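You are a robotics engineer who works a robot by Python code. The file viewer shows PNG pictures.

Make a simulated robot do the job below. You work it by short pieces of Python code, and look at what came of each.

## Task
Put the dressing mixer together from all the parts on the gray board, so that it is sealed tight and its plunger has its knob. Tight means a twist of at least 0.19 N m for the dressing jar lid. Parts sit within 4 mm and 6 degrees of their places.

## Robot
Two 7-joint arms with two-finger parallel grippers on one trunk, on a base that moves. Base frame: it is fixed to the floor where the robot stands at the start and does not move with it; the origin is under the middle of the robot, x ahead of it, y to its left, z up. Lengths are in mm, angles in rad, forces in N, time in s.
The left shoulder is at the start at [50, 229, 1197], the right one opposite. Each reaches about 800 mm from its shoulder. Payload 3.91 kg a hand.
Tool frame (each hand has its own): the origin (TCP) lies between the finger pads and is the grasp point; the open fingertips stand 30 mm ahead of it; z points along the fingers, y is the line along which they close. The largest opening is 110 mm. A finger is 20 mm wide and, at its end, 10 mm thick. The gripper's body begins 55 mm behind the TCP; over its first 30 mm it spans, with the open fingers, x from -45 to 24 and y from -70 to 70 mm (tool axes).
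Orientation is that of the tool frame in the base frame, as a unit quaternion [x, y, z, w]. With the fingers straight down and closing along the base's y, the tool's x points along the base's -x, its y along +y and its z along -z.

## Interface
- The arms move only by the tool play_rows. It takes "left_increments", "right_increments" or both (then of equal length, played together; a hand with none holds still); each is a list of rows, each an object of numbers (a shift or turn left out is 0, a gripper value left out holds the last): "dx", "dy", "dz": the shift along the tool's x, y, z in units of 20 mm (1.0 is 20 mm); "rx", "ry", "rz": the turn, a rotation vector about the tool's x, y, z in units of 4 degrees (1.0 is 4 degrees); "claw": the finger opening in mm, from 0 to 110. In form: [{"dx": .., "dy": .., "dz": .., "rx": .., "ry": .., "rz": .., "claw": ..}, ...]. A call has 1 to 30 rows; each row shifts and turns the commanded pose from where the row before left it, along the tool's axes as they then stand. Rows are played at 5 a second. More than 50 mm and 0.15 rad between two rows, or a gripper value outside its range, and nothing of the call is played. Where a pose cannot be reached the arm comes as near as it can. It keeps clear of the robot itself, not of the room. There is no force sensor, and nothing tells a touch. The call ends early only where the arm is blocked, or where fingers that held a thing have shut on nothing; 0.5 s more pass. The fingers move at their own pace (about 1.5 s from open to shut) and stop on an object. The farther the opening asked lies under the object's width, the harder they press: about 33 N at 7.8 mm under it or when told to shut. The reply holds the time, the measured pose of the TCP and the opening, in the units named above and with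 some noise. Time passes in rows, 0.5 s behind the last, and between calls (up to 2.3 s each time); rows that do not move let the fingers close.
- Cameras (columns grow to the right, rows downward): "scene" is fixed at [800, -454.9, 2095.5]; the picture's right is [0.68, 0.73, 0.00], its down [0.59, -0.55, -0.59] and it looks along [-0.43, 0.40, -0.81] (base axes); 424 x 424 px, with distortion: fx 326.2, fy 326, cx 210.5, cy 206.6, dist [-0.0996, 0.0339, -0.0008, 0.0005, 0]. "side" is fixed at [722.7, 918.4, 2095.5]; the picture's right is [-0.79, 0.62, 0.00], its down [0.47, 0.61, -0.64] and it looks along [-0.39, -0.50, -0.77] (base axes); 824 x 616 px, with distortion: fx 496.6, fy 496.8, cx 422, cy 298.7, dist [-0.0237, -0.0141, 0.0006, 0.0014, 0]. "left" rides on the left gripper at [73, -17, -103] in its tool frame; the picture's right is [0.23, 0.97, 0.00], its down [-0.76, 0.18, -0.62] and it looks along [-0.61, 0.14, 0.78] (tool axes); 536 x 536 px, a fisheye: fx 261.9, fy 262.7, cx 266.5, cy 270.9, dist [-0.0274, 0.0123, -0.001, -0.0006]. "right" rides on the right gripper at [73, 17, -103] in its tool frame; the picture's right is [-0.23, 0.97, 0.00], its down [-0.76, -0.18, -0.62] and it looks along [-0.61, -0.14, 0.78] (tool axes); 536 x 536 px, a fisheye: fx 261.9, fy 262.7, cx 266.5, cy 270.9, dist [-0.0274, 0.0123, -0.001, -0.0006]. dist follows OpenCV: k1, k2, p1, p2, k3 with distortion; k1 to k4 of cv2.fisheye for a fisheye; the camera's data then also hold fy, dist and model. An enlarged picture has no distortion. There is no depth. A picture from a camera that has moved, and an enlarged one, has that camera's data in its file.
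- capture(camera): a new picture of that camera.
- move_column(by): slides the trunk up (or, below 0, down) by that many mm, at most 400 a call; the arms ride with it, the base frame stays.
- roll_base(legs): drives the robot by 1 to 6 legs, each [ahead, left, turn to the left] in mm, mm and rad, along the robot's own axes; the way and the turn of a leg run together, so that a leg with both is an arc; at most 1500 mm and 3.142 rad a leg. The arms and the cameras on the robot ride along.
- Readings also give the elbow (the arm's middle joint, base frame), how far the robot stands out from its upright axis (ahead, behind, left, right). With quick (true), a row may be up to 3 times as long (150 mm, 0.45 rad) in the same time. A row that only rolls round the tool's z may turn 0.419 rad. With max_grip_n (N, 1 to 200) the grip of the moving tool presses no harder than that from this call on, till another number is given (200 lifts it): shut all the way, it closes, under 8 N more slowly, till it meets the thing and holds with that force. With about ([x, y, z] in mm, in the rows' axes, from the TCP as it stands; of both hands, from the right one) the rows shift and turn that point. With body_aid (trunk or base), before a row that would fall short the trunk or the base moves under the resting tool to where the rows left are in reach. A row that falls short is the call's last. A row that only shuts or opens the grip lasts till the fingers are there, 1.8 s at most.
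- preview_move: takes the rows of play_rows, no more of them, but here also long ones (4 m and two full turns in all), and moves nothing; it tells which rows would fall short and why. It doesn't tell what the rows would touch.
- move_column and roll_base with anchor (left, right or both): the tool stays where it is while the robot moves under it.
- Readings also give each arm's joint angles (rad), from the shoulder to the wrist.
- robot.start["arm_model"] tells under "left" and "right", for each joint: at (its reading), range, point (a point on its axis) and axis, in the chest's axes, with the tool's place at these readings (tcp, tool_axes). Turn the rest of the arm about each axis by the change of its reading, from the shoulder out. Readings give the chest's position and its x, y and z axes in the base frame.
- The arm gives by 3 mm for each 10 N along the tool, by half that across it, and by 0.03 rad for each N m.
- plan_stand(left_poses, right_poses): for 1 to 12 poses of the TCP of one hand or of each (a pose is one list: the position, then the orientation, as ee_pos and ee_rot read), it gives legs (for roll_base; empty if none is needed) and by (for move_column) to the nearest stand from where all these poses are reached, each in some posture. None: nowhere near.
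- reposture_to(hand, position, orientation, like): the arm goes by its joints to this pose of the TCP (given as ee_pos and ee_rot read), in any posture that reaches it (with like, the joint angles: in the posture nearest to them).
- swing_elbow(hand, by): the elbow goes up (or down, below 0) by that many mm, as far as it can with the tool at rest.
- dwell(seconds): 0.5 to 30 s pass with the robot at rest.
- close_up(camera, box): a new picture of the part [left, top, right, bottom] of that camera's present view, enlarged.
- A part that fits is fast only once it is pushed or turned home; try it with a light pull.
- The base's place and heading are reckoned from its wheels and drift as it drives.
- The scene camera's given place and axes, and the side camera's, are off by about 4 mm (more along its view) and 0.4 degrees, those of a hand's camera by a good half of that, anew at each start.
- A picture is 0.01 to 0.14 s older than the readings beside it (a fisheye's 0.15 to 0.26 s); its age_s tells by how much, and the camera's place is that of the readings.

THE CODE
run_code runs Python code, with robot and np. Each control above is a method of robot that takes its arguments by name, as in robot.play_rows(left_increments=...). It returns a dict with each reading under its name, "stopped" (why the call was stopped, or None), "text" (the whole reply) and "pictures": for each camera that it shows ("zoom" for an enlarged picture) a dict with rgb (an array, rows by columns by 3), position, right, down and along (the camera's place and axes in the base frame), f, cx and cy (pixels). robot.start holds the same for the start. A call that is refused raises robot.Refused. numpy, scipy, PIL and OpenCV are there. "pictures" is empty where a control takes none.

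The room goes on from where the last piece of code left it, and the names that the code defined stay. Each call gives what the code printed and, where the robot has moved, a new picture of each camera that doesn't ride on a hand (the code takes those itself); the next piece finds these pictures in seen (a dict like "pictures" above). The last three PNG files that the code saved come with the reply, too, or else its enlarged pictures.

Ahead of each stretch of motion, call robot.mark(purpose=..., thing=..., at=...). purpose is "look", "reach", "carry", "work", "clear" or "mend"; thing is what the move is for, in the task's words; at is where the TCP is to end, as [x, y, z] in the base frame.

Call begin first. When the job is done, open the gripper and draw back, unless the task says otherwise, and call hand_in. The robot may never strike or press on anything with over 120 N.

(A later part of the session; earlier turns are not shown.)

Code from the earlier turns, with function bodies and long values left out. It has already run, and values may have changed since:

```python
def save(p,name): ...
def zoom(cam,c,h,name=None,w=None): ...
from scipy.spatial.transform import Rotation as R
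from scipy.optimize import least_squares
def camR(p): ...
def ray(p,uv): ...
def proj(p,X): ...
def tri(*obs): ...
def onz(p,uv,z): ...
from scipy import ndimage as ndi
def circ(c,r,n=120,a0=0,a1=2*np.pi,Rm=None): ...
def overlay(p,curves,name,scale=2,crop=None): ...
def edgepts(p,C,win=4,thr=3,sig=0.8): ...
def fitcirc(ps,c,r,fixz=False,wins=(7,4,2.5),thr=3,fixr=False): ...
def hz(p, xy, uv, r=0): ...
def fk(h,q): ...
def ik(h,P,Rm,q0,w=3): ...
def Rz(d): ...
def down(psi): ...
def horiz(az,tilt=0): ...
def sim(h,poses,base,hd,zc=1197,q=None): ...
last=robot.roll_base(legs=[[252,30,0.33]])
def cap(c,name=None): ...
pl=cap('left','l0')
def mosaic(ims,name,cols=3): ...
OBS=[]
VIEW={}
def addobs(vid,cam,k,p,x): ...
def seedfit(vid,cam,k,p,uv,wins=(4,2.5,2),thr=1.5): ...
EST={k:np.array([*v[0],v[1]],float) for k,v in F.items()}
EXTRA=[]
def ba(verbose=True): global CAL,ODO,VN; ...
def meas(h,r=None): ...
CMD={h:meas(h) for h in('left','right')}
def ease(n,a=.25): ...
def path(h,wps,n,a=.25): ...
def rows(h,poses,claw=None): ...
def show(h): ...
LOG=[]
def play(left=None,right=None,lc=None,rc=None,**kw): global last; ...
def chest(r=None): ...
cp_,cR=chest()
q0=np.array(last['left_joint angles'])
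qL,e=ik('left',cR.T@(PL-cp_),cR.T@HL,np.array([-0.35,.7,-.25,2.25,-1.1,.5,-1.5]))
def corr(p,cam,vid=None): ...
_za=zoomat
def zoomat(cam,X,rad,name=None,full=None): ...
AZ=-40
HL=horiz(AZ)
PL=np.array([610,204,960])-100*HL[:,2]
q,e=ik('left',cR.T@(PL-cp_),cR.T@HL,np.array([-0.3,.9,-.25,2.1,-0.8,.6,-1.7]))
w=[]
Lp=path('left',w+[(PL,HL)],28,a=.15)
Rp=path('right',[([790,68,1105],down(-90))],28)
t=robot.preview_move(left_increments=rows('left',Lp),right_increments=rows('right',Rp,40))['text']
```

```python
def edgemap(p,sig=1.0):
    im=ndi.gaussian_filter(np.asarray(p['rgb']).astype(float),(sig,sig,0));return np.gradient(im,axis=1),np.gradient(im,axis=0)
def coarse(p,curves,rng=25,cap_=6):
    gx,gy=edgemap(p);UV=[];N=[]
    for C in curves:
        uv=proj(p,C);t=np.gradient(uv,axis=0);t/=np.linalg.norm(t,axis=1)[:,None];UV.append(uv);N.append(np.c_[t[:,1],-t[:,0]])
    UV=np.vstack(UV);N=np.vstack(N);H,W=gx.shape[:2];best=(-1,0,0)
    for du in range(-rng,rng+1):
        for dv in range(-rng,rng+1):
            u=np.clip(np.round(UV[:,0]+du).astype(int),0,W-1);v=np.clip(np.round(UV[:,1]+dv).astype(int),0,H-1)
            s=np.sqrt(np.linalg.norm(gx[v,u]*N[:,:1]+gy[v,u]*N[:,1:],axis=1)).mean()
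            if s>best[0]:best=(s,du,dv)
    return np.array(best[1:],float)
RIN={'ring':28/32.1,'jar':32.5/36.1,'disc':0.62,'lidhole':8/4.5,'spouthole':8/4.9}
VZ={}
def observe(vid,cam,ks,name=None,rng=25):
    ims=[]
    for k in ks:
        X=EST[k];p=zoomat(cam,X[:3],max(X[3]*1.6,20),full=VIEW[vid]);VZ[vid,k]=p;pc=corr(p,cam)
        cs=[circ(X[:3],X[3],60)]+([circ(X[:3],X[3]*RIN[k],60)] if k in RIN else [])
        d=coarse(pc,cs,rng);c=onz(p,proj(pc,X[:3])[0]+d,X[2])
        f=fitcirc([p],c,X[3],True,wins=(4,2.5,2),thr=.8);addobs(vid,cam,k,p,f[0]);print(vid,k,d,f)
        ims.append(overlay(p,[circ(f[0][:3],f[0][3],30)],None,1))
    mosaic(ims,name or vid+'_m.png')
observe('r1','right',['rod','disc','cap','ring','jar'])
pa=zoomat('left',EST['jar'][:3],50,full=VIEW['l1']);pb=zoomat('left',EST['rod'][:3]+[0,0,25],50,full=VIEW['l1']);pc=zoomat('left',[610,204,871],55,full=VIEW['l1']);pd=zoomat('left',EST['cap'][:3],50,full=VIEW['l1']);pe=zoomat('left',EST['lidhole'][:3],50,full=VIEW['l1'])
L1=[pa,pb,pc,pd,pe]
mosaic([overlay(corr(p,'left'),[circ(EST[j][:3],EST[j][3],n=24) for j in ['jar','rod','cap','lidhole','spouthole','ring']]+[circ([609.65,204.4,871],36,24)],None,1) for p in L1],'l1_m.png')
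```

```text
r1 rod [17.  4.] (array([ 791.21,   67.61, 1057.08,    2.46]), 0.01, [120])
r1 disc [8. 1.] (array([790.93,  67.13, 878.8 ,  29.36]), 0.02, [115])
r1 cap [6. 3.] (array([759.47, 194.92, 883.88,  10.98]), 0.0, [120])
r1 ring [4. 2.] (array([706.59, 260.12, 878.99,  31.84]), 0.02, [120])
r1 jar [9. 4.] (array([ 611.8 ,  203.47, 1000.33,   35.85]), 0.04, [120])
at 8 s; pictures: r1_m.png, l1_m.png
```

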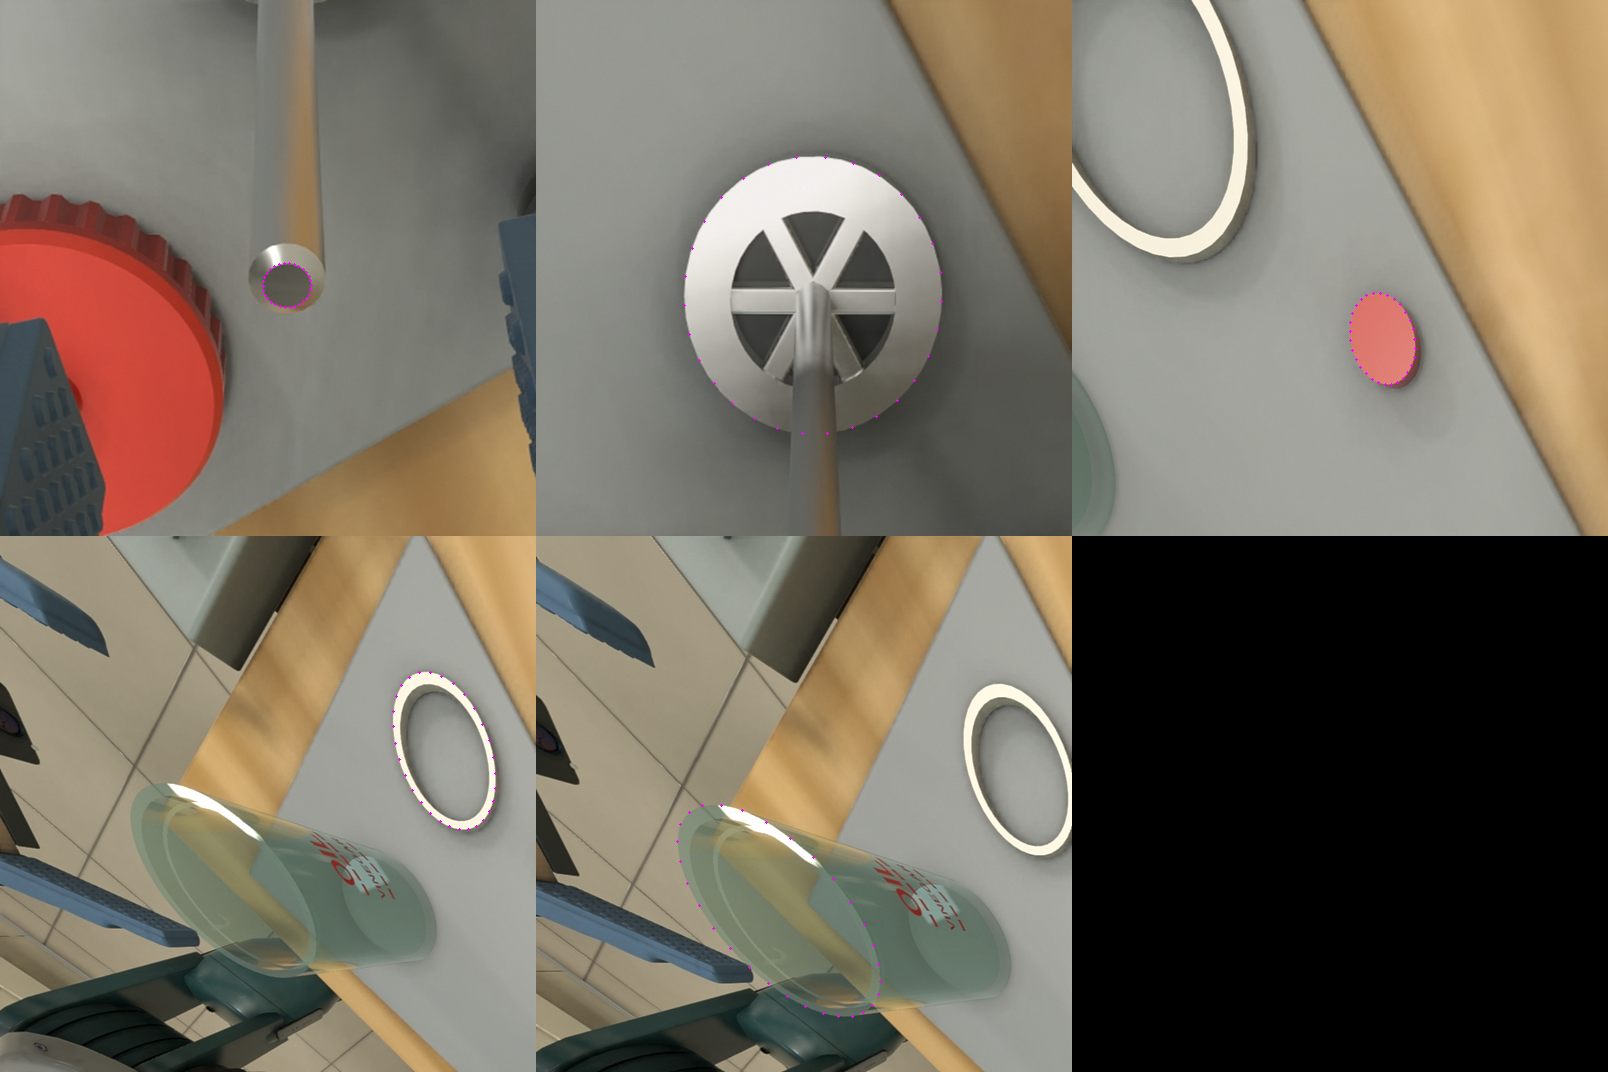

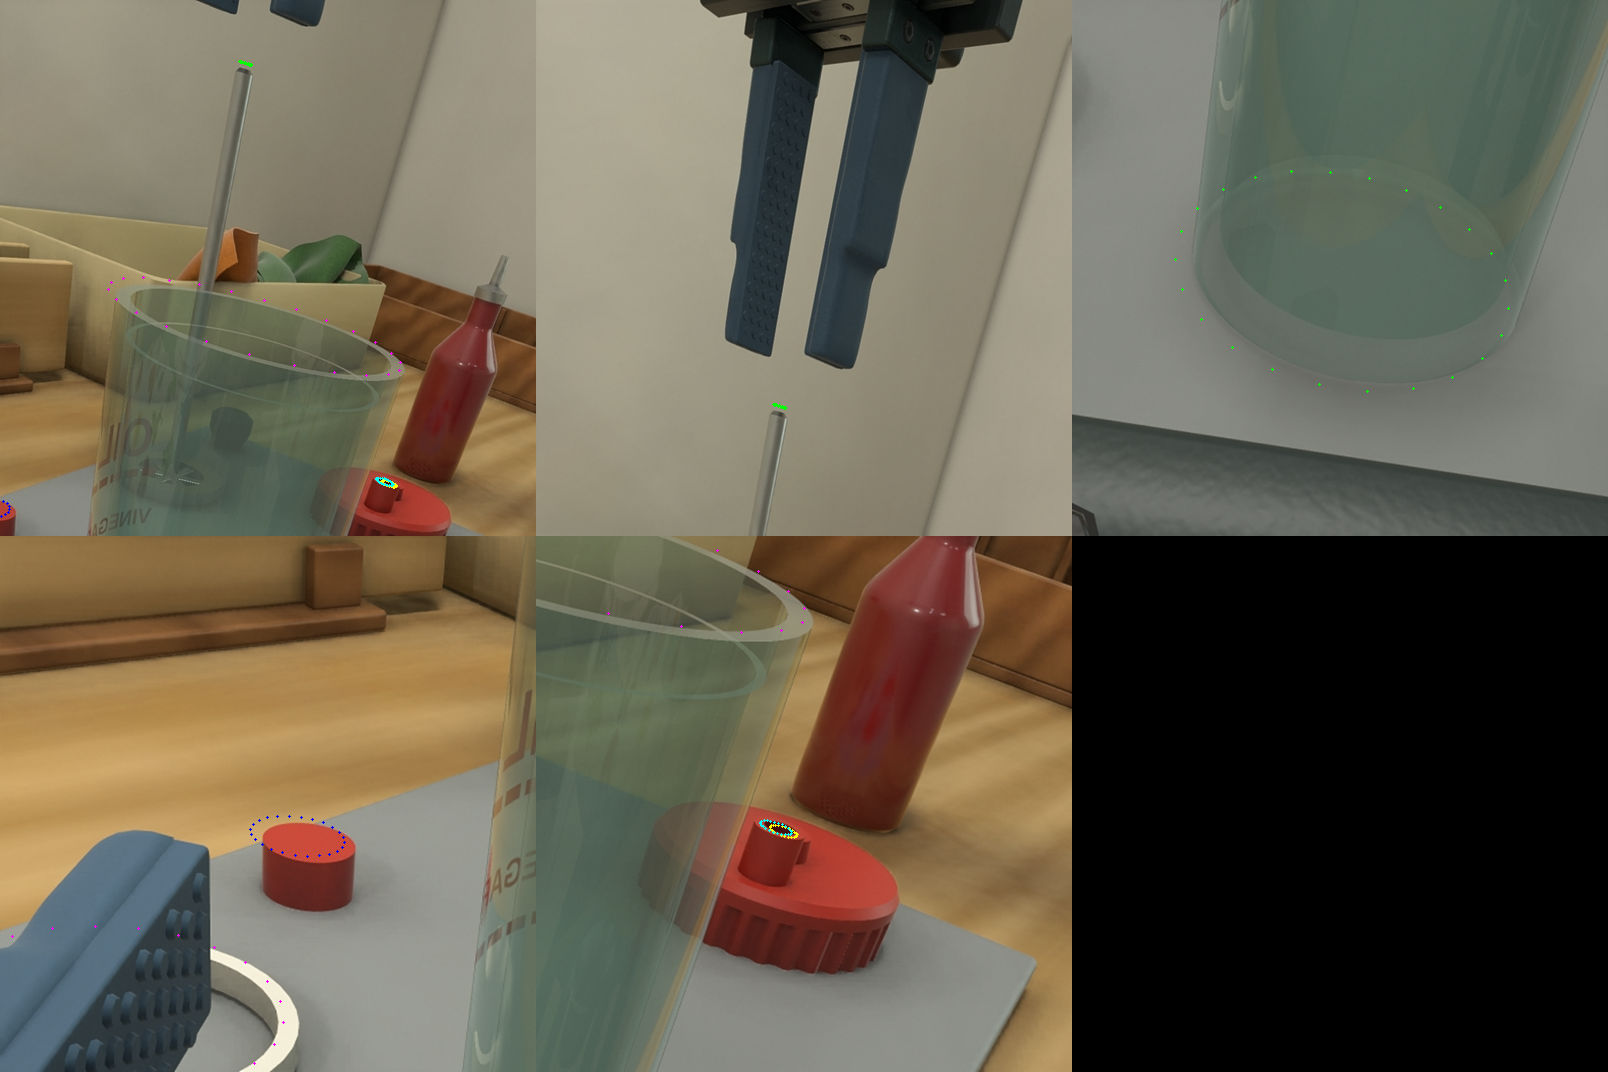

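```python
def edgeoff(im,uv,n,win,thr):
    s=np.arange(-win-1,win+1.01,.25);P=uv[:,None,:]+s[None,:,None]*n[:,None,:]
    v=np.stack([ndi.map_coordinates(im[...,k],[P[...,1],P[...,0]],order=1,mode='nearest') for k in range(3)],-1)
    g=np.linalg.norm(ndi.gaussian_filter1d(v,2,axis=1,order=1,mode='nearest'),axis=2)[:,4:-4]*4;s=s[4:-4]
    i=g.argmax(1);ok=(g.max(1)>thr)&(i>0)&(i<len(s)-1)&(uv.min(1)>3)&(uv[:,0]<im.shape[1]-4)&(uv[:,1]<im.shape[0]-4)
    return uv+s[i][:,None]*n,ok
def fitpix(items,x0,wins=(6,4,2.5,2),thr=.8,prior=None):
    # items: list of (picture, fn(x)->curve)
    x=np.array(x0,float);ims=[ndi.gaussian_filter(np.asarray(p['rgb']).astype(float),(.8,.8,0)) for p,_ in items]
    for w in wins:
        D=[]
        for (p,fn),im in zip(items,ims):
            uv=proj(p,fn(x));t=np.gradient(uv,axis=0);t/=np.linalg.norm(t,axis=1)[:,None];n=np.c_[t[:,1],-t[:,0]]
            e,ok=edgeoff(im,uv,n,w,thr);D.append((e,n,ok))
        def f(y): return np.concatenate([(((proj(p,fn(y))-e)*n).sum(1))[ok] for (p,fn),(e,n,ok) in zip(items,D)]+([np.array(prior(y))] if prior else []))
        s=least_squares(f,x,loss='cauchy',f_scale=max(.4,w/4));x=s.x
    return x,round(float(np.median(abs(s.fun))),2),[int(d[2].sum()) for d in D]
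def obs2(vid,cam,k,p,uv=None,wins=(6,4,2.5,2)):
    X=EST[k];c=X[:3]
    if uv is not None: o,d=ray(p,uv);c=o+d*np.linalg.norm(c-o)
    x,m,n=fitpix([(p,lambda y:circ(y,X[3]))],c,wins);addobs(vid,cam,k,p,[*x,X[3]]);print(vid,k,x.round(2),m,n);return overlay(p,[circ(x,X[3],30)],None,1)
def obspt(vid,cam,k,p,uv):
    X=EST[k];o,d=ray(p,uv);addobs(vid,cam,k,p,[*(o+d*np.linalg.norm(X[:3]-o)),X[3]])
ims=[obs2('l1','left','jar',L1[0],(258,322),(8,6,4,2.5,2)),obs2('l1','left','cap',L1[3],(309,306))]
obspt('l1','left','rod',L1[1],(242.5,411.5));obspt('l1','left','spouthole',L1[4],(244,294))
mosaic(ims,'o1.png');ba()
```

```text
l1 jar [613.46 200.24 997.85] 0.55 [107]
l1 cap [758.78 193.   881.13] 0.24 [118]
  res l1 jar [-0.03 -0.05 -0.02] -0.29
  res l1 rod [0.33 0.1  0.08] 0.02
cap [759.61 194.65 881.81  10.98] [0.7 0.6 1.  0. ]
disc [791.41  66.77 876.62  29.37] [0.7 0.6 1.1 0.1]
jar [611.73 202.7  998.62  35.8 ] [0.6 0.5 1.  0.1]
knob2 [837.68 -17.38 888.33  13.96] [0.8 0.7 1.2 0.1]
lidhole [712.62 -31.69 896.82   4.43] [0.6 0.6 1.1 0. ]
ring [706.52 259.79 876.94  31.88] [0.7 0.6 1.  0.1]
rod [ 791.49   66.94 1054.81    2.52] [0.6 0.6 1.  0. ]
spouthole [700.64  -8.75 904.8    4.83] [0.6 0.6 1.1 0. ]
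left [-0.1  0.2 -2.4 -1.5 -4.7  7.7 -4. ] [0.9 0.8 1.3 1.8 1.7 2.2 2.1]
right [-0.1 -0.7  1.   1.7  1.8 -0.9 -1.3] [0.6 0.7 1.2 1.4 1.5 1.8 1.8]
side [-0.8  0.7  3.5  4.6 -2.5 -2.6 -0.4] [2.6 2.3 3.9 1.4 1.9 2.1 1.9]
scene [-0.1  0.2  5.7  1.6  0.9  1.5 -1.1] [2.6 2.3 3.9 1.3 1.8 2.2 1.9]
l0 [ 0.1  0.1  0.1 -0.5  0.4 -0.4]
l1 [-0.1 -0.1 -0.2  0.2 -1.5  1.8]
r0 [-0.1 -0.2 -0.1  0.9  0.1  0.2]
r1 [ 0.1  0.2  0.1 -0.4  0.3 -0.4]
[ 1.6 -1.1 -9.3]
at 8 s; pictures: o1.png
```

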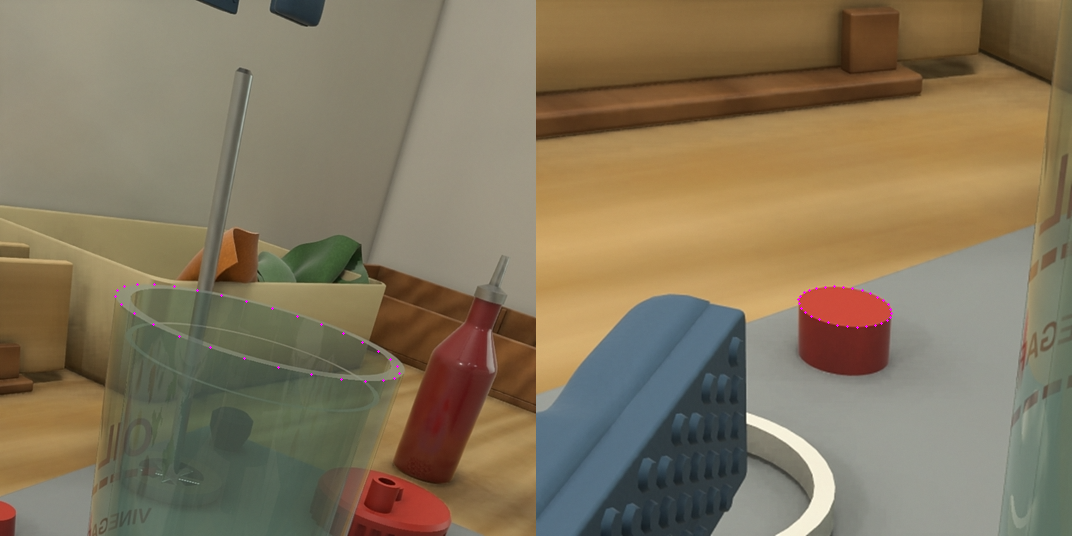

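```python
def camtool(h):
    s=1 if h=='right' else -1;a=np.radians(13.15)*s;b=np.radians(38.5)
    rt=np.array([-np.sin(a),np.cos(a),0]);al=np.array([-np.sin(b)*np.cos(a),-np.sin(b)*np.sin(a),np.cos(b)])
    return np.array([72.6,16.9*s,-102.6]),np.c_[rt,np.cross(al,rt),al]
def toolpose(h,full):
    t,Rt=camtool(h);Rm=R.from_matrix(camR(full)).as_matrix()@Rt.T;return np.array(full['position'])-Rm@t,Rm
def cmp(h,full):
    p,Rm=toolpose(h,full);print(h,'camTCP',p.round(1),'-cmd',(p-CMD[h][0]).round(1),'-read',(p-meas(h)[0]).round(1),'rot-cmd',np.degrees(R.from_matrix(Rm@CMD[h][1].T).as_rotvec()).round(2),'rot-read',np.degrees(R.from_matrix(Rm@meas(h)[1].T).as_rotvec()).round(2))
    return p,Rm
cmp('left',VIEW['l1']);cmp('right',VIEW['r1'])
print(toolpose('left',VIEW['l0'])[0],toolpose('right',VIEW['r0'])[0])
print(last['left_joint angles'])
pf=zoomat('right',CMD['right'][0]-[0,0,25],38,'rf',VIEW['r1'])
tp,tR=toolpose('right',VIEW['r1'])
def fingers(tp,tR,w):
    out=[]
    for s in(1,-1):
        out.append(tp+np.array([[x,s*w/2,30] for x in np.linspace(-10,10,11)]+[[x,s*w/2,z] for x in(-10,10) for z in np.linspace(0,30,7)]+[[10,s*(w/2+y),30] for y in(2.5,5,7.5,10)])@tR.T)
    return out
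mosaic([overlay(corr(pf,'right'),fingers(tp,tR,40.3),None,1.5),overlay(corr(L1[1],'left','l1'),fingers(tp,tR,40.3),None,3,crop=(130,160,398,428))],'o1.png')
```

```text
left camTCP [533.5 268.5 960.3] -cmd [0.1 0.3 0.3] -read [-0.7  1.3 -2.1] rot-cmd [-0.02  0.25 -0.11] rot-read [-0.03 -0.01 -0.01]
right camTCP [ 791.5   69.5 1103.6] -cmd [ 1.5  1.5 -1.4] -read [ 0.2  2.2 -1.6] rot-cmd [-0.05 -0.02  0.17] rot-read [-0.05 -0.02  0.01]
[ 434.96639493  358.95329526 1258.00816688] [ 522.88428971  101.31244541 1262.48106037]
[-0.185, 0.89, -0.513, 2.218, -0.74, 0.229, -1.791]
at 8 s; pictures: rf.png, o1.png
```

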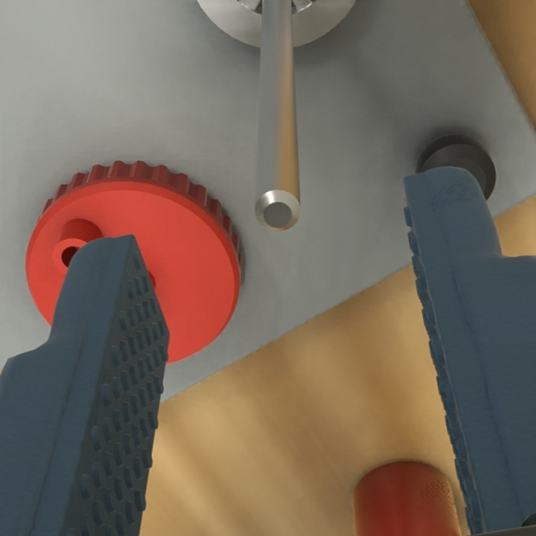

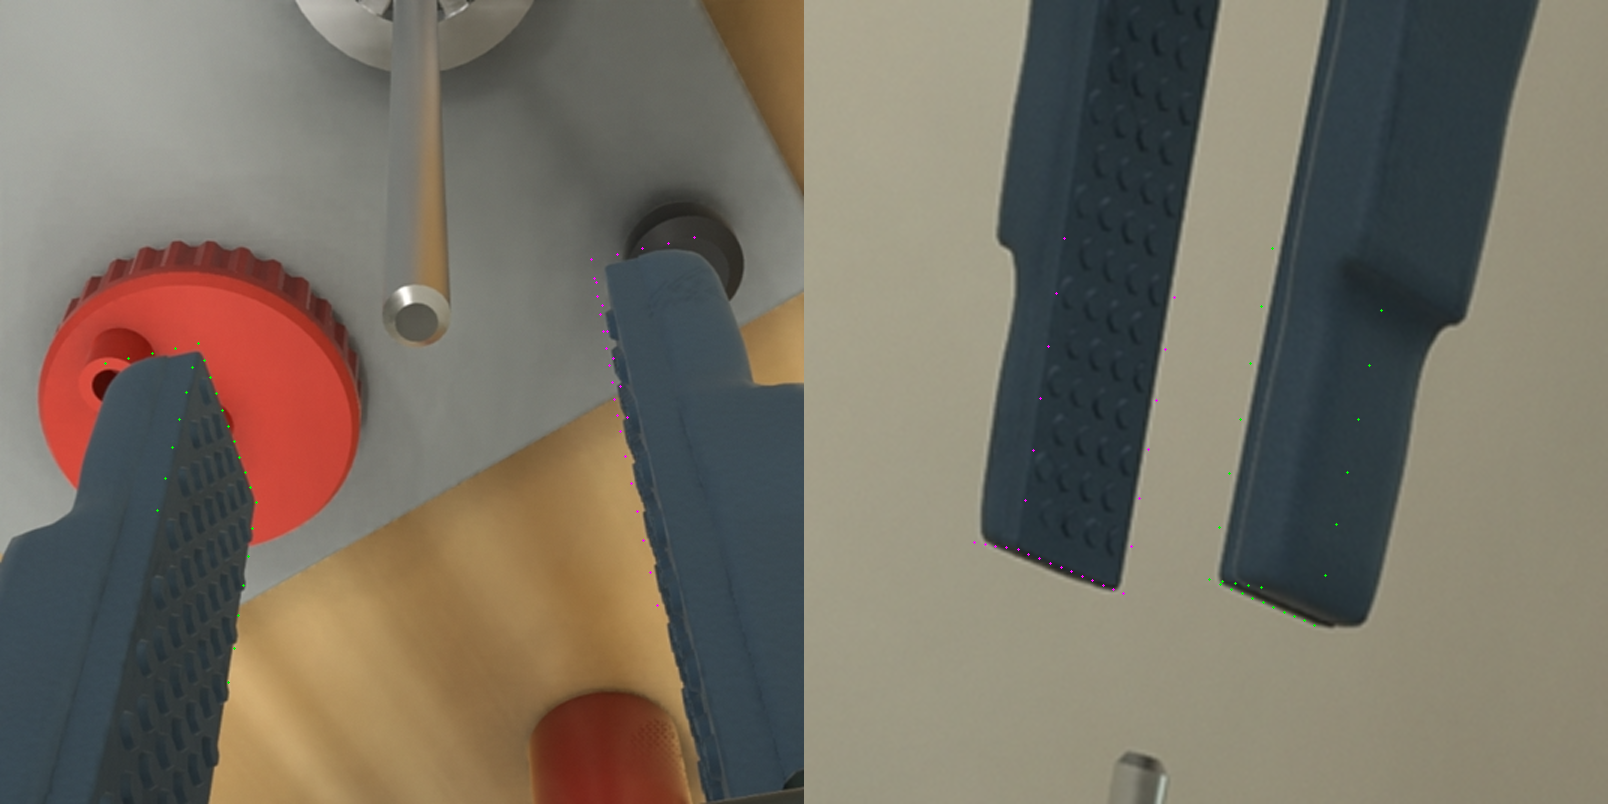

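```python
def sync(h,full=None):
    full=full or cap(h);CMD[h]=cmp(h,full);return full
sync('left',VIEW['l1']);sync('right',VIEW['r1'])
GL=np.array([611.7,202.7,947])-8*HL[:,2]
Lp=path('left',[(GL,HL)],9);Rp=path('right',[([791.5,66.9,1042],down(-90))],9)
print(robot.preview_move(left_increments=rows('left',Lp),right_increments=rows('right',Rp))['text'])
robot.mark(purpose='reach',thing='plunger (right hand) and dressing jar (left hand)',at=[791.5,66.9,1042])
play(Lp,Rp,lc={6:90},rc={5:24})
VIEW['l2']=cap('left','l2');VIEW['r2']=cap('right','r2');cmp('left',VIEW['l2']);cmp('right',VIEW['r2'])
observe('r2','right',['rod','disc'])
```

```text
left camTCP [533.5 268.5 960.3] -cmd [0.1 0.3 0.3] -read [-0.7  1.3 -2.1] rot-cmd [-0.02  0.25 -0.11] rot-read [-0.03 -0.01 -0.01]
right camTCP [ 791.5   69.5 1103.6] -cmd [ 1.5  1.5 -1.4] -read [ 0.2  2.2 -1.6] rot-cmd [-0.05 -0.02  0.17] rot-read [-0.05 -0.02  0.01]
every row is in reach
left [606.4 208.1 945.9] cmd [605.6 207.8 947. ] roterr [-0.1   0.21 -0.2 ] grip 90.1 q [ 0.25  0.72 -0.93  2.03 -0.83  0.04 -1.69] elbow [220.8, 506.6, 963.7]
right [ 790.8   65.4 1045.1] cmd [ 791.5   66.9 1042. ] roterr [ 0.08 -0.08 -0.16] grip 23.6 q [ 1.83  0.59 -1.84  1.47 -1.35  1.47 -0.41] elbow [653.4, -200.1, 1259.7]
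t 10.5 stopped None chest [237.0, 67.9, 1197.3]
left camTCP [606.1 209.1 944.9] -cmd [ 0.6  1.3 -2.1] -read [-0.3  1.  -1. ] rot-cmd [ 0.03  0.21 -0.16] rot-read [0.12 0.   0.04]
right camTCP [ 791.7   65.7 1043.9] -cmd [ 0.2 -1.2  1.9] -read [ 0.9  0.3 -1.2] rot-cmd [-0.14 -0.1  -0.17] rot-read [-0.23 -0.01 -0.  ]
r2 rod [ 3. 17.] (array([ 790.93,   64.15, 1054.81,    2.51]), 0.01, [120])
r2 disc [2. 9.] (array([790.81,  64.29, 876.62,  29.57]), 0.02, [114])
at 10 s; pictures: scene, side, l2.png, r2.png, r2_m.png
```

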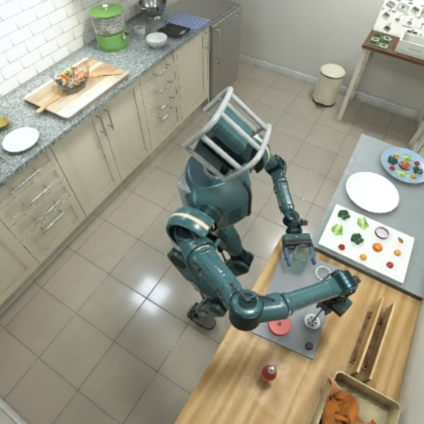

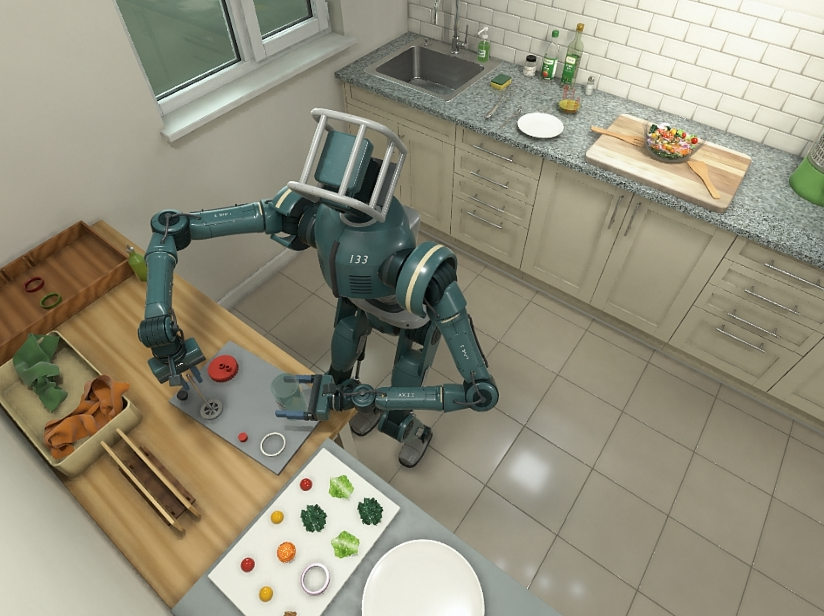

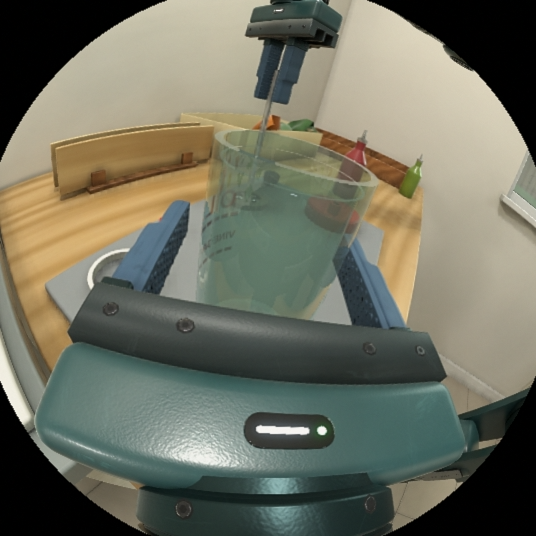

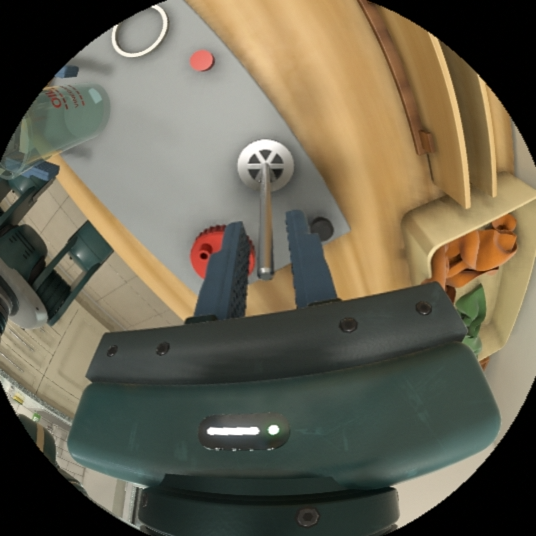

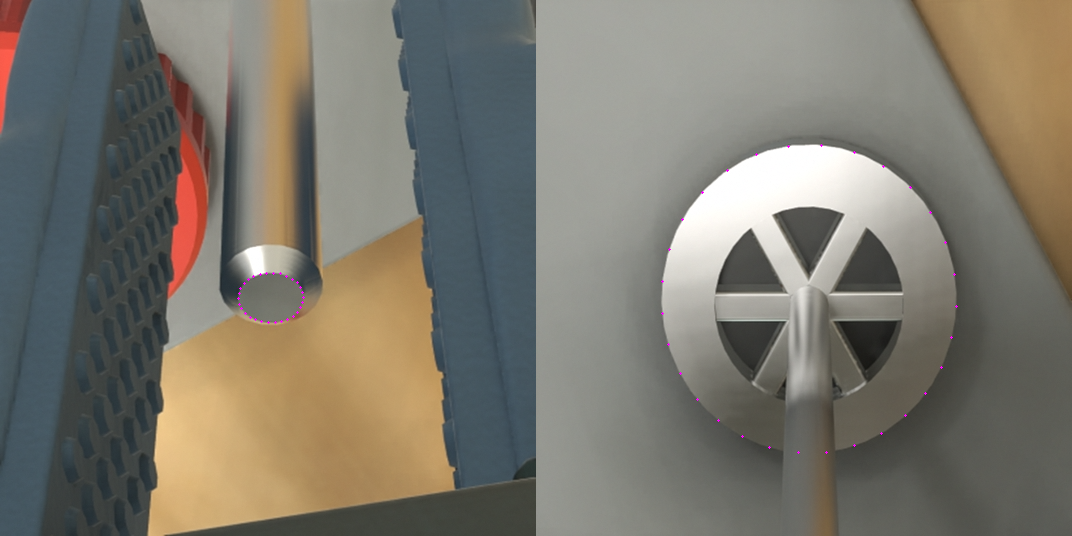

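```python
import inspect
VP={}  # prior mean of the view's position noise (camera axes)
def setprior(vid,h,tcp): VP[vid]=np.r_[camR(VIEW[vid]).T@(np.array(tcp)-toolpose(h,VIEW[vid])[0]),0,0,0]
def ba(verbose=True):
    global CAL,VN,ODO
    ks=sorted({o[2] for o in OBS});cams=['left','right','side','scene'];vs=sorted({o[0] for o in OBS if o[1] in('left','right')})
    x0=np.concatenate([EST[k] for k in ks]+[CAL[c] for c in cams]+[VN.get(v,np.zeros(6)) for v in vs]+[ODO])
    RC={v:R.from_matrix(camR(VIEW[v])).as_matrix() for v in {o[0] for o in OBS}}
    def un(x):
        n=4*len(ks);return {k:x[4*i:4*i+4] for i,k in enumerate(ks)},{c:x[n+7*i:n+7*i+7] for i,c in enumerate(cams)},{v:x[n+28+6*i:n+34+6*i] for i,v in enumerate(vs)},x[-3:]
    def f(x,show=False):
        E,C,N,od=un(x);r=[];PO={}
        for vid,cam,k,O,d,ang in OBS:
            if vid not in PO:
                Rc=RC[vid];c=C[cam][:6]+(N[vid] if vid in N else 0)
                O2=O+Rc@c[:3];R2=Rc@R.from_rotvec(c[3:]/1000).as_matrix()
                if vid not in N:
                    Q=Rz(np.degrees(od[2]/1000));O2=Q@(O2-[237,69,0])+[237+od[0],69+od[1],0];R2=Q@R2
                PO[vid]=Rc,O2,R2
            Rc,O2,R2=PO[vid]
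            v=R2.T@(E[k][:3]-O2);L=np.linalg.norm(v);v=v/L;dc=Rc.T@d
            s=1+C[cam][6]/1000;th=np.arccos(dc[2]);dc=np.r_[dc[:2]/np.sin(th)*np.sin(th*s),np.cos(th*s)]
            e=(v-dc)*L;er=ang*s*L-E[k][3]
            r+=list(e/.1)+[er/0.06]
            if show and (np.linalg.norm(e)>0.35 or abs(er)>.15): print('  res',vid,k,e.round(2),round(er,2))
        for c in cams: r+=list(C[c]/(np.array([1.5,1.5,2.5,3,3,3,.5]) if c in('left','right') else np.array([3,3,6,5,5,5,.5])))
        for v in vs: r+=list((N[v]-VP[v])/[.5,.5,.5,1.5,1.5,1.5] if v in VP else N[v]/[1,1,1,1.5,1.5,1.5])
        r+=list(od/[10,10,20])
        r+=list((E['rod'][:2]-E['disc'][:2])/.1)+[(E['ring'][2]-7.6-E['disc'][2]+7)/1,(E['cap'][2]-12.5-E['disc'][2]+7)/1]
        for g in EXTRA: r+=list(g(E,C,N))
        return np.array(r)
    s=least_squares(f,x0,loss='soft_l1',f_scale=1.5);f(s.x,verbose)
    E,CAL,VN,ODO=un(s.x);sd=un(np.sqrt(np.diag(np.linalg.pinv(s.jac.T@s.jac))));EST.update(E)
    if verbose:
        for k in ks: print(k,E[k].round(2),sd[0][k].round(1))
        for c in cams: print(c,CAL[c].round(1),sd[1][c].round(1))
        for v in vs: print(v,(VN[v]-VP.get(v,0)).round(1),end='; ')
        print(ODO.round(1))
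setprior('r0','right',[522.3,102.4,1262.7]);setprior('r1','right',[791.2,68,1105.15]);setprior('r2','right',[791.2,65.4,1043.55])
setprior('l0','left',[435,359.1,1258.5]);setprior('l1','left',[533.8,268.3,960.3]);setprior('l2','left',[606,208,946.3])
ba()
def best(h,vid):
    # TCP pose with the fitted view noise removed
    f=VIEW[vid];Rc=R.from_matrix(camR(f)).as_matrix();n=VN.get(vid,VP.get(vid,np.zeros(6)));t,Rt=camtool(h)
    Rm=Rc@R.from_rotvec(n[3:]/1000).as_matrix()@Rt.T;return f['position']+Rc@n[:3]-Rm@t,Rm
print(best('right','r1')[0],best('right','r2')[0])
CH=(np.array([236.5,68,1197.3]),Rz(18.35))
for c,r in LOG:
    for h in('left','right'): print(h,(CH[1]@fk(h,r[h+'_joint angles'])[0]+CH[0]).round(1))
p=zoomat('left',EST['jar'][:3],46,full=VIEW['l2']);pc=corr(p,'left')
x,m,n=fitpix([(pc,lambda y:circ(y,35.9)),(pc,lambda y:circ(y,32.4))],EST['jar'][:3]+(toolpose('left',VIEW['l2'])[0]-[606,208,946.3]),(8,6,4,2.5,2));print(x,m,n)
tp,tR=toolpose('left',VIEW['l2']);print('jar in left tool',tR.T@(x-[0,0,52]-tp))
overlay(pc,[circ(x,35.9,40),circ(x,32.4,40),circ(x-[0,0,8],32.4,40)],'o1.png',1.5);
```

```text
res l1 jar [-0.   -0.04 -0.02] -0.5
  res l1 rod [0.42 0.1  0.07] 0.03
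cap [758.81 194.62 882.69  11.  ] [0.6 0.5 1.  0. ]
disc [790.45  66.41 877.46  29.44] [0.5 0.5 1.  0.1]
jar [610.59 203.   999.59  35.9 ] [0.6 0.5 0.9 0.1]
knob2 [836.64 -18.   889.21  13.99] [0.6 0.6 1.1 0. ]
lidhole [711.3  -32.11 897.61   4.45] [0.5 0.5 1.  0. ]
ring [705.73 260.03 877.79  31.95] [0.6 0.5 1.  0.1]
rod [ 790.47   66.51 1055.83    2.52] [0.5 0.5 0.9 0. ]
spouthole [699.36  -9.1  905.57   4.84] [0.5 0.5 1.  0. ]
left [ 0.2 -0.4 -2.6 -3.4 -3.8  9.2 -0.4] [0.8 0.7 1.1 1.6 1.5 2.2 0.6]
right [-0.9 -1.2 -0.3  1.5  1.1  0.4 -0.2] [0.5 0.7 1.1 1.2 1.4 1.6 0.5]
side [-0.3  0.6  0.5  4.6 -2.6 -2.1  0. ] [2.6 2.2 3.1 1.  1.7 2.  0.5]
scene [-0.5  0.3  3.3  2.2  1.3  1.4 -0.1] [2.6 2.2 3.  0.9 1.6 2.1 0.5]
l0 [ 0.1  0.1  0.3 -0.4  0.5 -0.4]; l1 [-0.  -0.1 -0.5 -0.3 -1.5  1.7]; r0 [-0.3 -0.2 -0.1 -0.   0.1  0.5]; r1 [ 0.1 -0.3  1.  -0.8  0.3 -0.2]; r2 [ 0.1  0.4 -0.6  1.3 -0.1 -0.2]; [ -0.6  -0.6 -11. ]
[ 791.17392587   67.51393704 1104.22077072] [ 791.35764969   65.60576879 1044.15497004]
left [534.5 267.8 961.6]
right [ 792.7   67.2 1105.1]
left [607.4 206.8 946.1]
right [ 792.1   64.8 1044.4]
[610.52138    202.9280513  999.10145178] 0.49 [105, 103]
jar in left tool [2.20202937 1.93460488 7.34814877]
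at 10 s; pictures: o1.png
```

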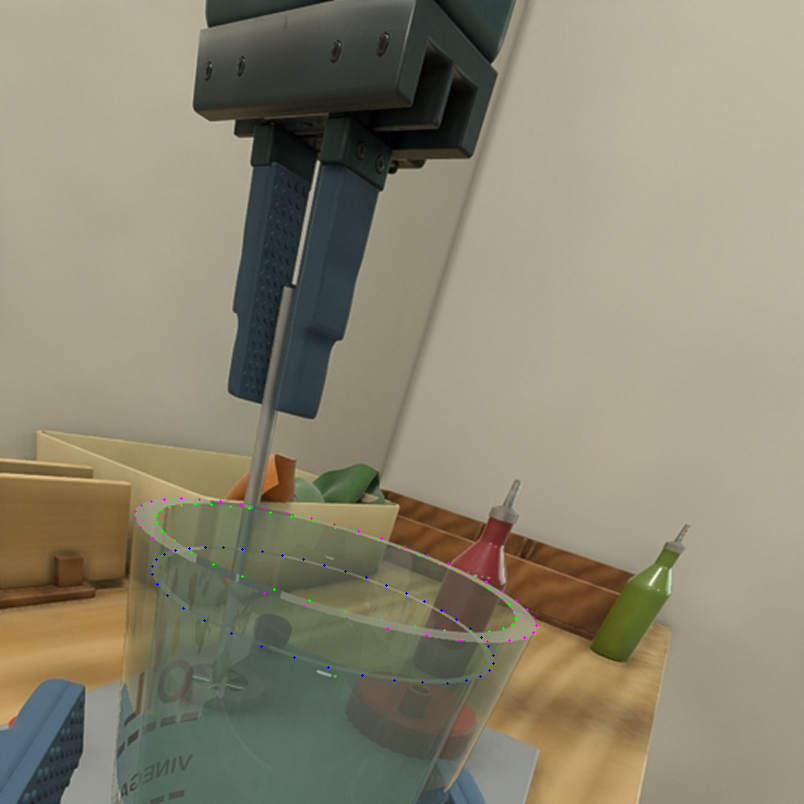

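```python
CMD['left']=(np.array([606,208,946.3]),R.from_rotvec(np.radians([-.03,.21,-.18])).as_matrix()@HL)
CMD['right']=(np.array([791.3,65.6,1044.0]),down(-90))
GL=CMD['left'][0]+1.3*HL[:,1]
robot.mark(purpose='reach',thing='plunger (right hand) and dressing jar (left hand)',at=[790.5,66.5,1044])
play([(GL,HL)]*4,[(np.array([790.5,66.5,1044.]),down(-90))]*4,lc=55,rc=0,max_grip_n=30)
VIEW['l3']=cap('left','l3');VIEW['r3']=cap('right');cmp('left',VIEW['l3']);cmp('right',VIEW['r3'])
def intool(p,h):
    # the picture with its (calibrated) pose given in a tool-fixed frame: right: z up, x = -tool x
    q=corr(p,h);tp,tR=toolpose(h,p.get('full',p));M=(np.diag([-1.,1,-1]) if h=='right' else horiz(0))@tR.T
    q['position']=M@(q['position']-tp)
    for k in('right','down','along'):q[k]=M@q[k]
    return q
def cfit(p,c,rs,rng=25,wins=(4,2.5,2),thr=.8,fixz=False):
    # concentric circles [(radius,dz[,a0,a1])] about c
    c=np.array(c,float)
    fns=[(lambda y,q=q:circ(y+[0,0,q[1]],q[0],120,*np.radians(q[2:4])) if len(q)>2 else circ(y+[0,0,q[1]],q[0])) for q in rs]
    if rng: c=onz(p,proj(p,c)[0]+coarse(p,[f(c)[::2] for f in fns],rng),c[2])
    x,m,n=fitpix([(p,f) for f in fns],c,wins,thr,prior=(lambda y:[(y[2]-c[2])*.3]*20000) if fixz else None)
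    print('  fit',x.round(2),m,n);return x,overlay(p,[f(x)[::4] for f in fns],None,1)
def T2B(h,full,c):
    tp,tR=toolpose(h,full);return tp+tR@(np.diag([-1.,1,-1]) if h=='right' else horiz(0)).T@np.array(c,float)
def tfit(h,full,c,rs,rad=None,**kw):
    p=zoomat(h,T2B(h,full,c),rad or max(1.35*rs[0][0],15),full=full);global PZ;PZ=intool(p,h);return cfit(PZ,c,rs,**kw)
a,i1=tfit('right',VIEW['r3'],[0,0,11.8],[(2.5,0),(4,-1.5)]);b,i2=tfit('right',VIEW['r3'],[0,0,-166.5],[(29.45,0)]);mosaic([i1,i2],'o1.png')
```

```text
left [605.2 206.8 946.6] cmd [605.2 207.  946.3] roterr [ 0.28 -0.19  0.34] grip 70.9 q [ 0.25  0.72 -0.94  2.04 -0.84  0.02 -1.7 ] elbow [215.6, 505.3, 967.1]
right [ 791.3   65.5 1044.9] cmd [ 790.5   66.5 1044. ] roterr [ 0.08 -0.08 -0.16] grip 7.2 q [ 1.83  0.59 -1.84  1.47 -1.35  1.47 -0.41] elbow [649.9, -198.6, 1260.9]
t 11.3 stopped None chest [237.1, 67.9, 1197.3]
left camTCP [604.1 206.1 947.2] -cmd [-1.1 -0.9  0.9] -read [-1.1 -0.7  0.6] rot-cmd [ 0.32 -0.27  0.23] rot-read [ 0.04 -0.08 -0.11]
right camTCP [ 791.    66.2 1044.1] -cmd [ 0.5 -0.3  0.1] -read [-0.3  0.7 -0.8] rot-cmd [-0.04 -0.09 -0.27] rot-read [-0.13 -0.01 -0.11]
  fit [ 0.39 -0.43 11.21] 0.26 [107, 78]
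  fit [  -0.42   -0.42 -166.32] 0.02 [114]
at 11 s; pictures: scene, side, l3.png, o1.png
```

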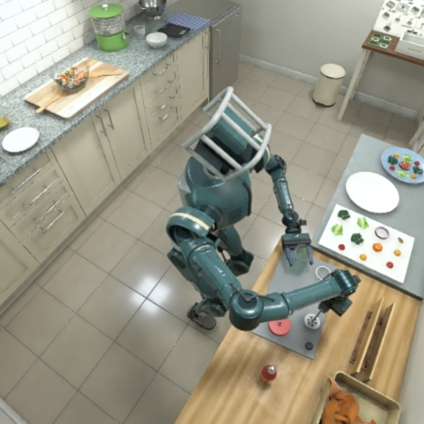

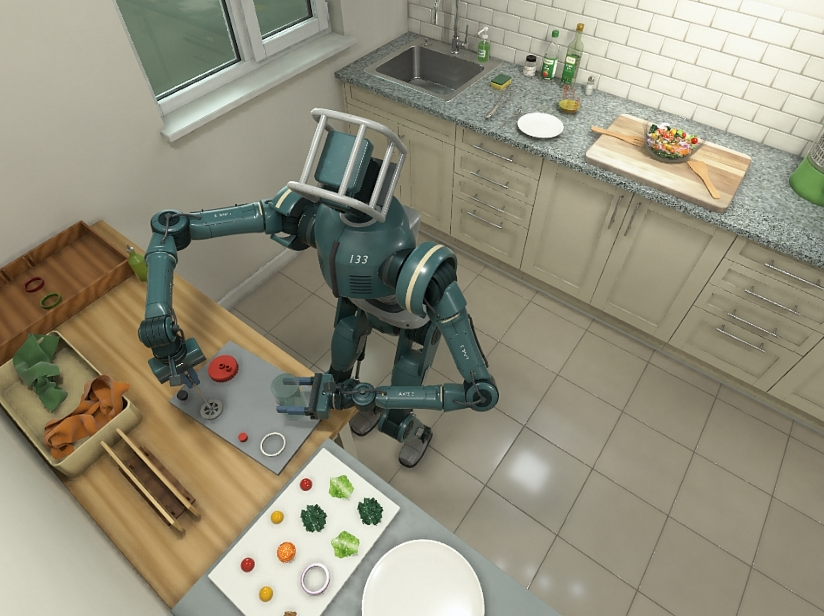

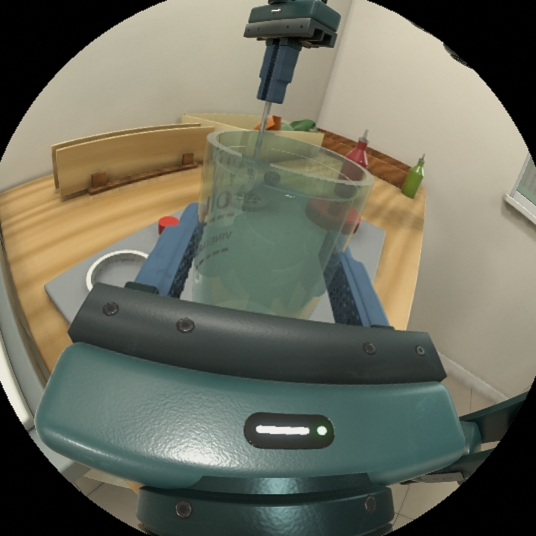

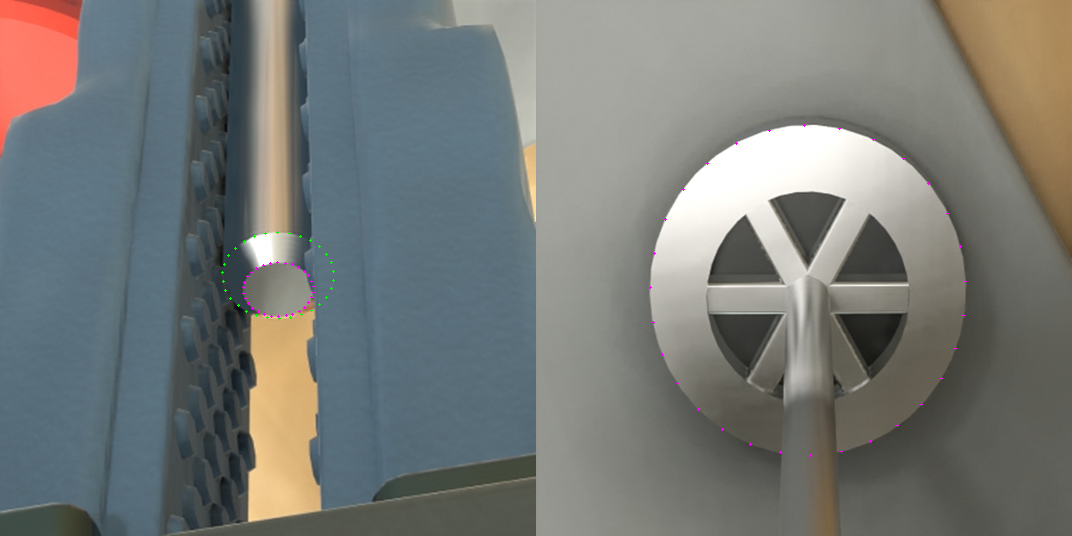

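```python
D=down(-90)
Rp=path('right',[([788,68,1110],D),([745,100,1185],D),([670,158,1200],D),([610.5,203,1186],D)],15)
t=robot.preview_move(right_increments=rows('right',Rp))['text'];print(t)
if 'every row' in t:
    robot.mark(purpose='carry',thing='plunger',at=[610.5,203,1050])
    play(right=Rp)
    VIEW['l4']=cap('left','l4');VIEW['r4']=cap('right');cmp('left',VIEW['l4']);cmp('right',VIEW['r4'])
    a,i1=tfit('right',VIEW['r4'],[0,0,11.8],[(2.5,0),(4,-1.5)]);b,i2=tfit('right',VIEW['r4'],[0,0,-166.5],[(29.45,0)],rad=48)
    j,i3=cfit(PZ,[0,0,-186.4],[(35.9,0)]);mosaic([i1,i2,i3],'o1.png')
    pl=zoomat('left',[610.5,203,1008],48,'o2',VIEW['l4'])
```

```text
every row is in reach
right [ 611.1  202.8 1188.1] cmd [ 610.5  203.  1186. ] roterr [ 0.08 -0.08 -0.32] grip 7.2 q [ 2.12  0.22 -1.66  1.57 -1.04  1.61  0.1 ] elbow [622.3, -99.3, 1354.2]
t 14.8 stopped None chest [235.3, 69.0, 1197.4]
left camTCP [604.3 206.2 947.2] -cmd [-0.9 -0.8  0.9] -read [-1.  -0.7  0.6] rot-cmd [ 0.31 -0.26  0.22] rot-read [-0.09  0.05 -0.09]
right camTCP [ 612.   204.3 1186.8] -cmd [1.5 1.3 0.8] -read [ 0.9  1.5 -1.3] rot-cmd [-0.04 -0.21 -0.13] rot-read [-0.12 -0.13  0.19]
  fit [ 0.42 -0.44 11.17] 0.23 [107, 71]
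  fit [  -0.43   -0.14 -166.16] 0.23 [115]
  fit [  -0.14   -2.24 -186.26] 0.02 [97]
at 15 s; pictures: scene, side, l4.png, o1.png, o2.png
```

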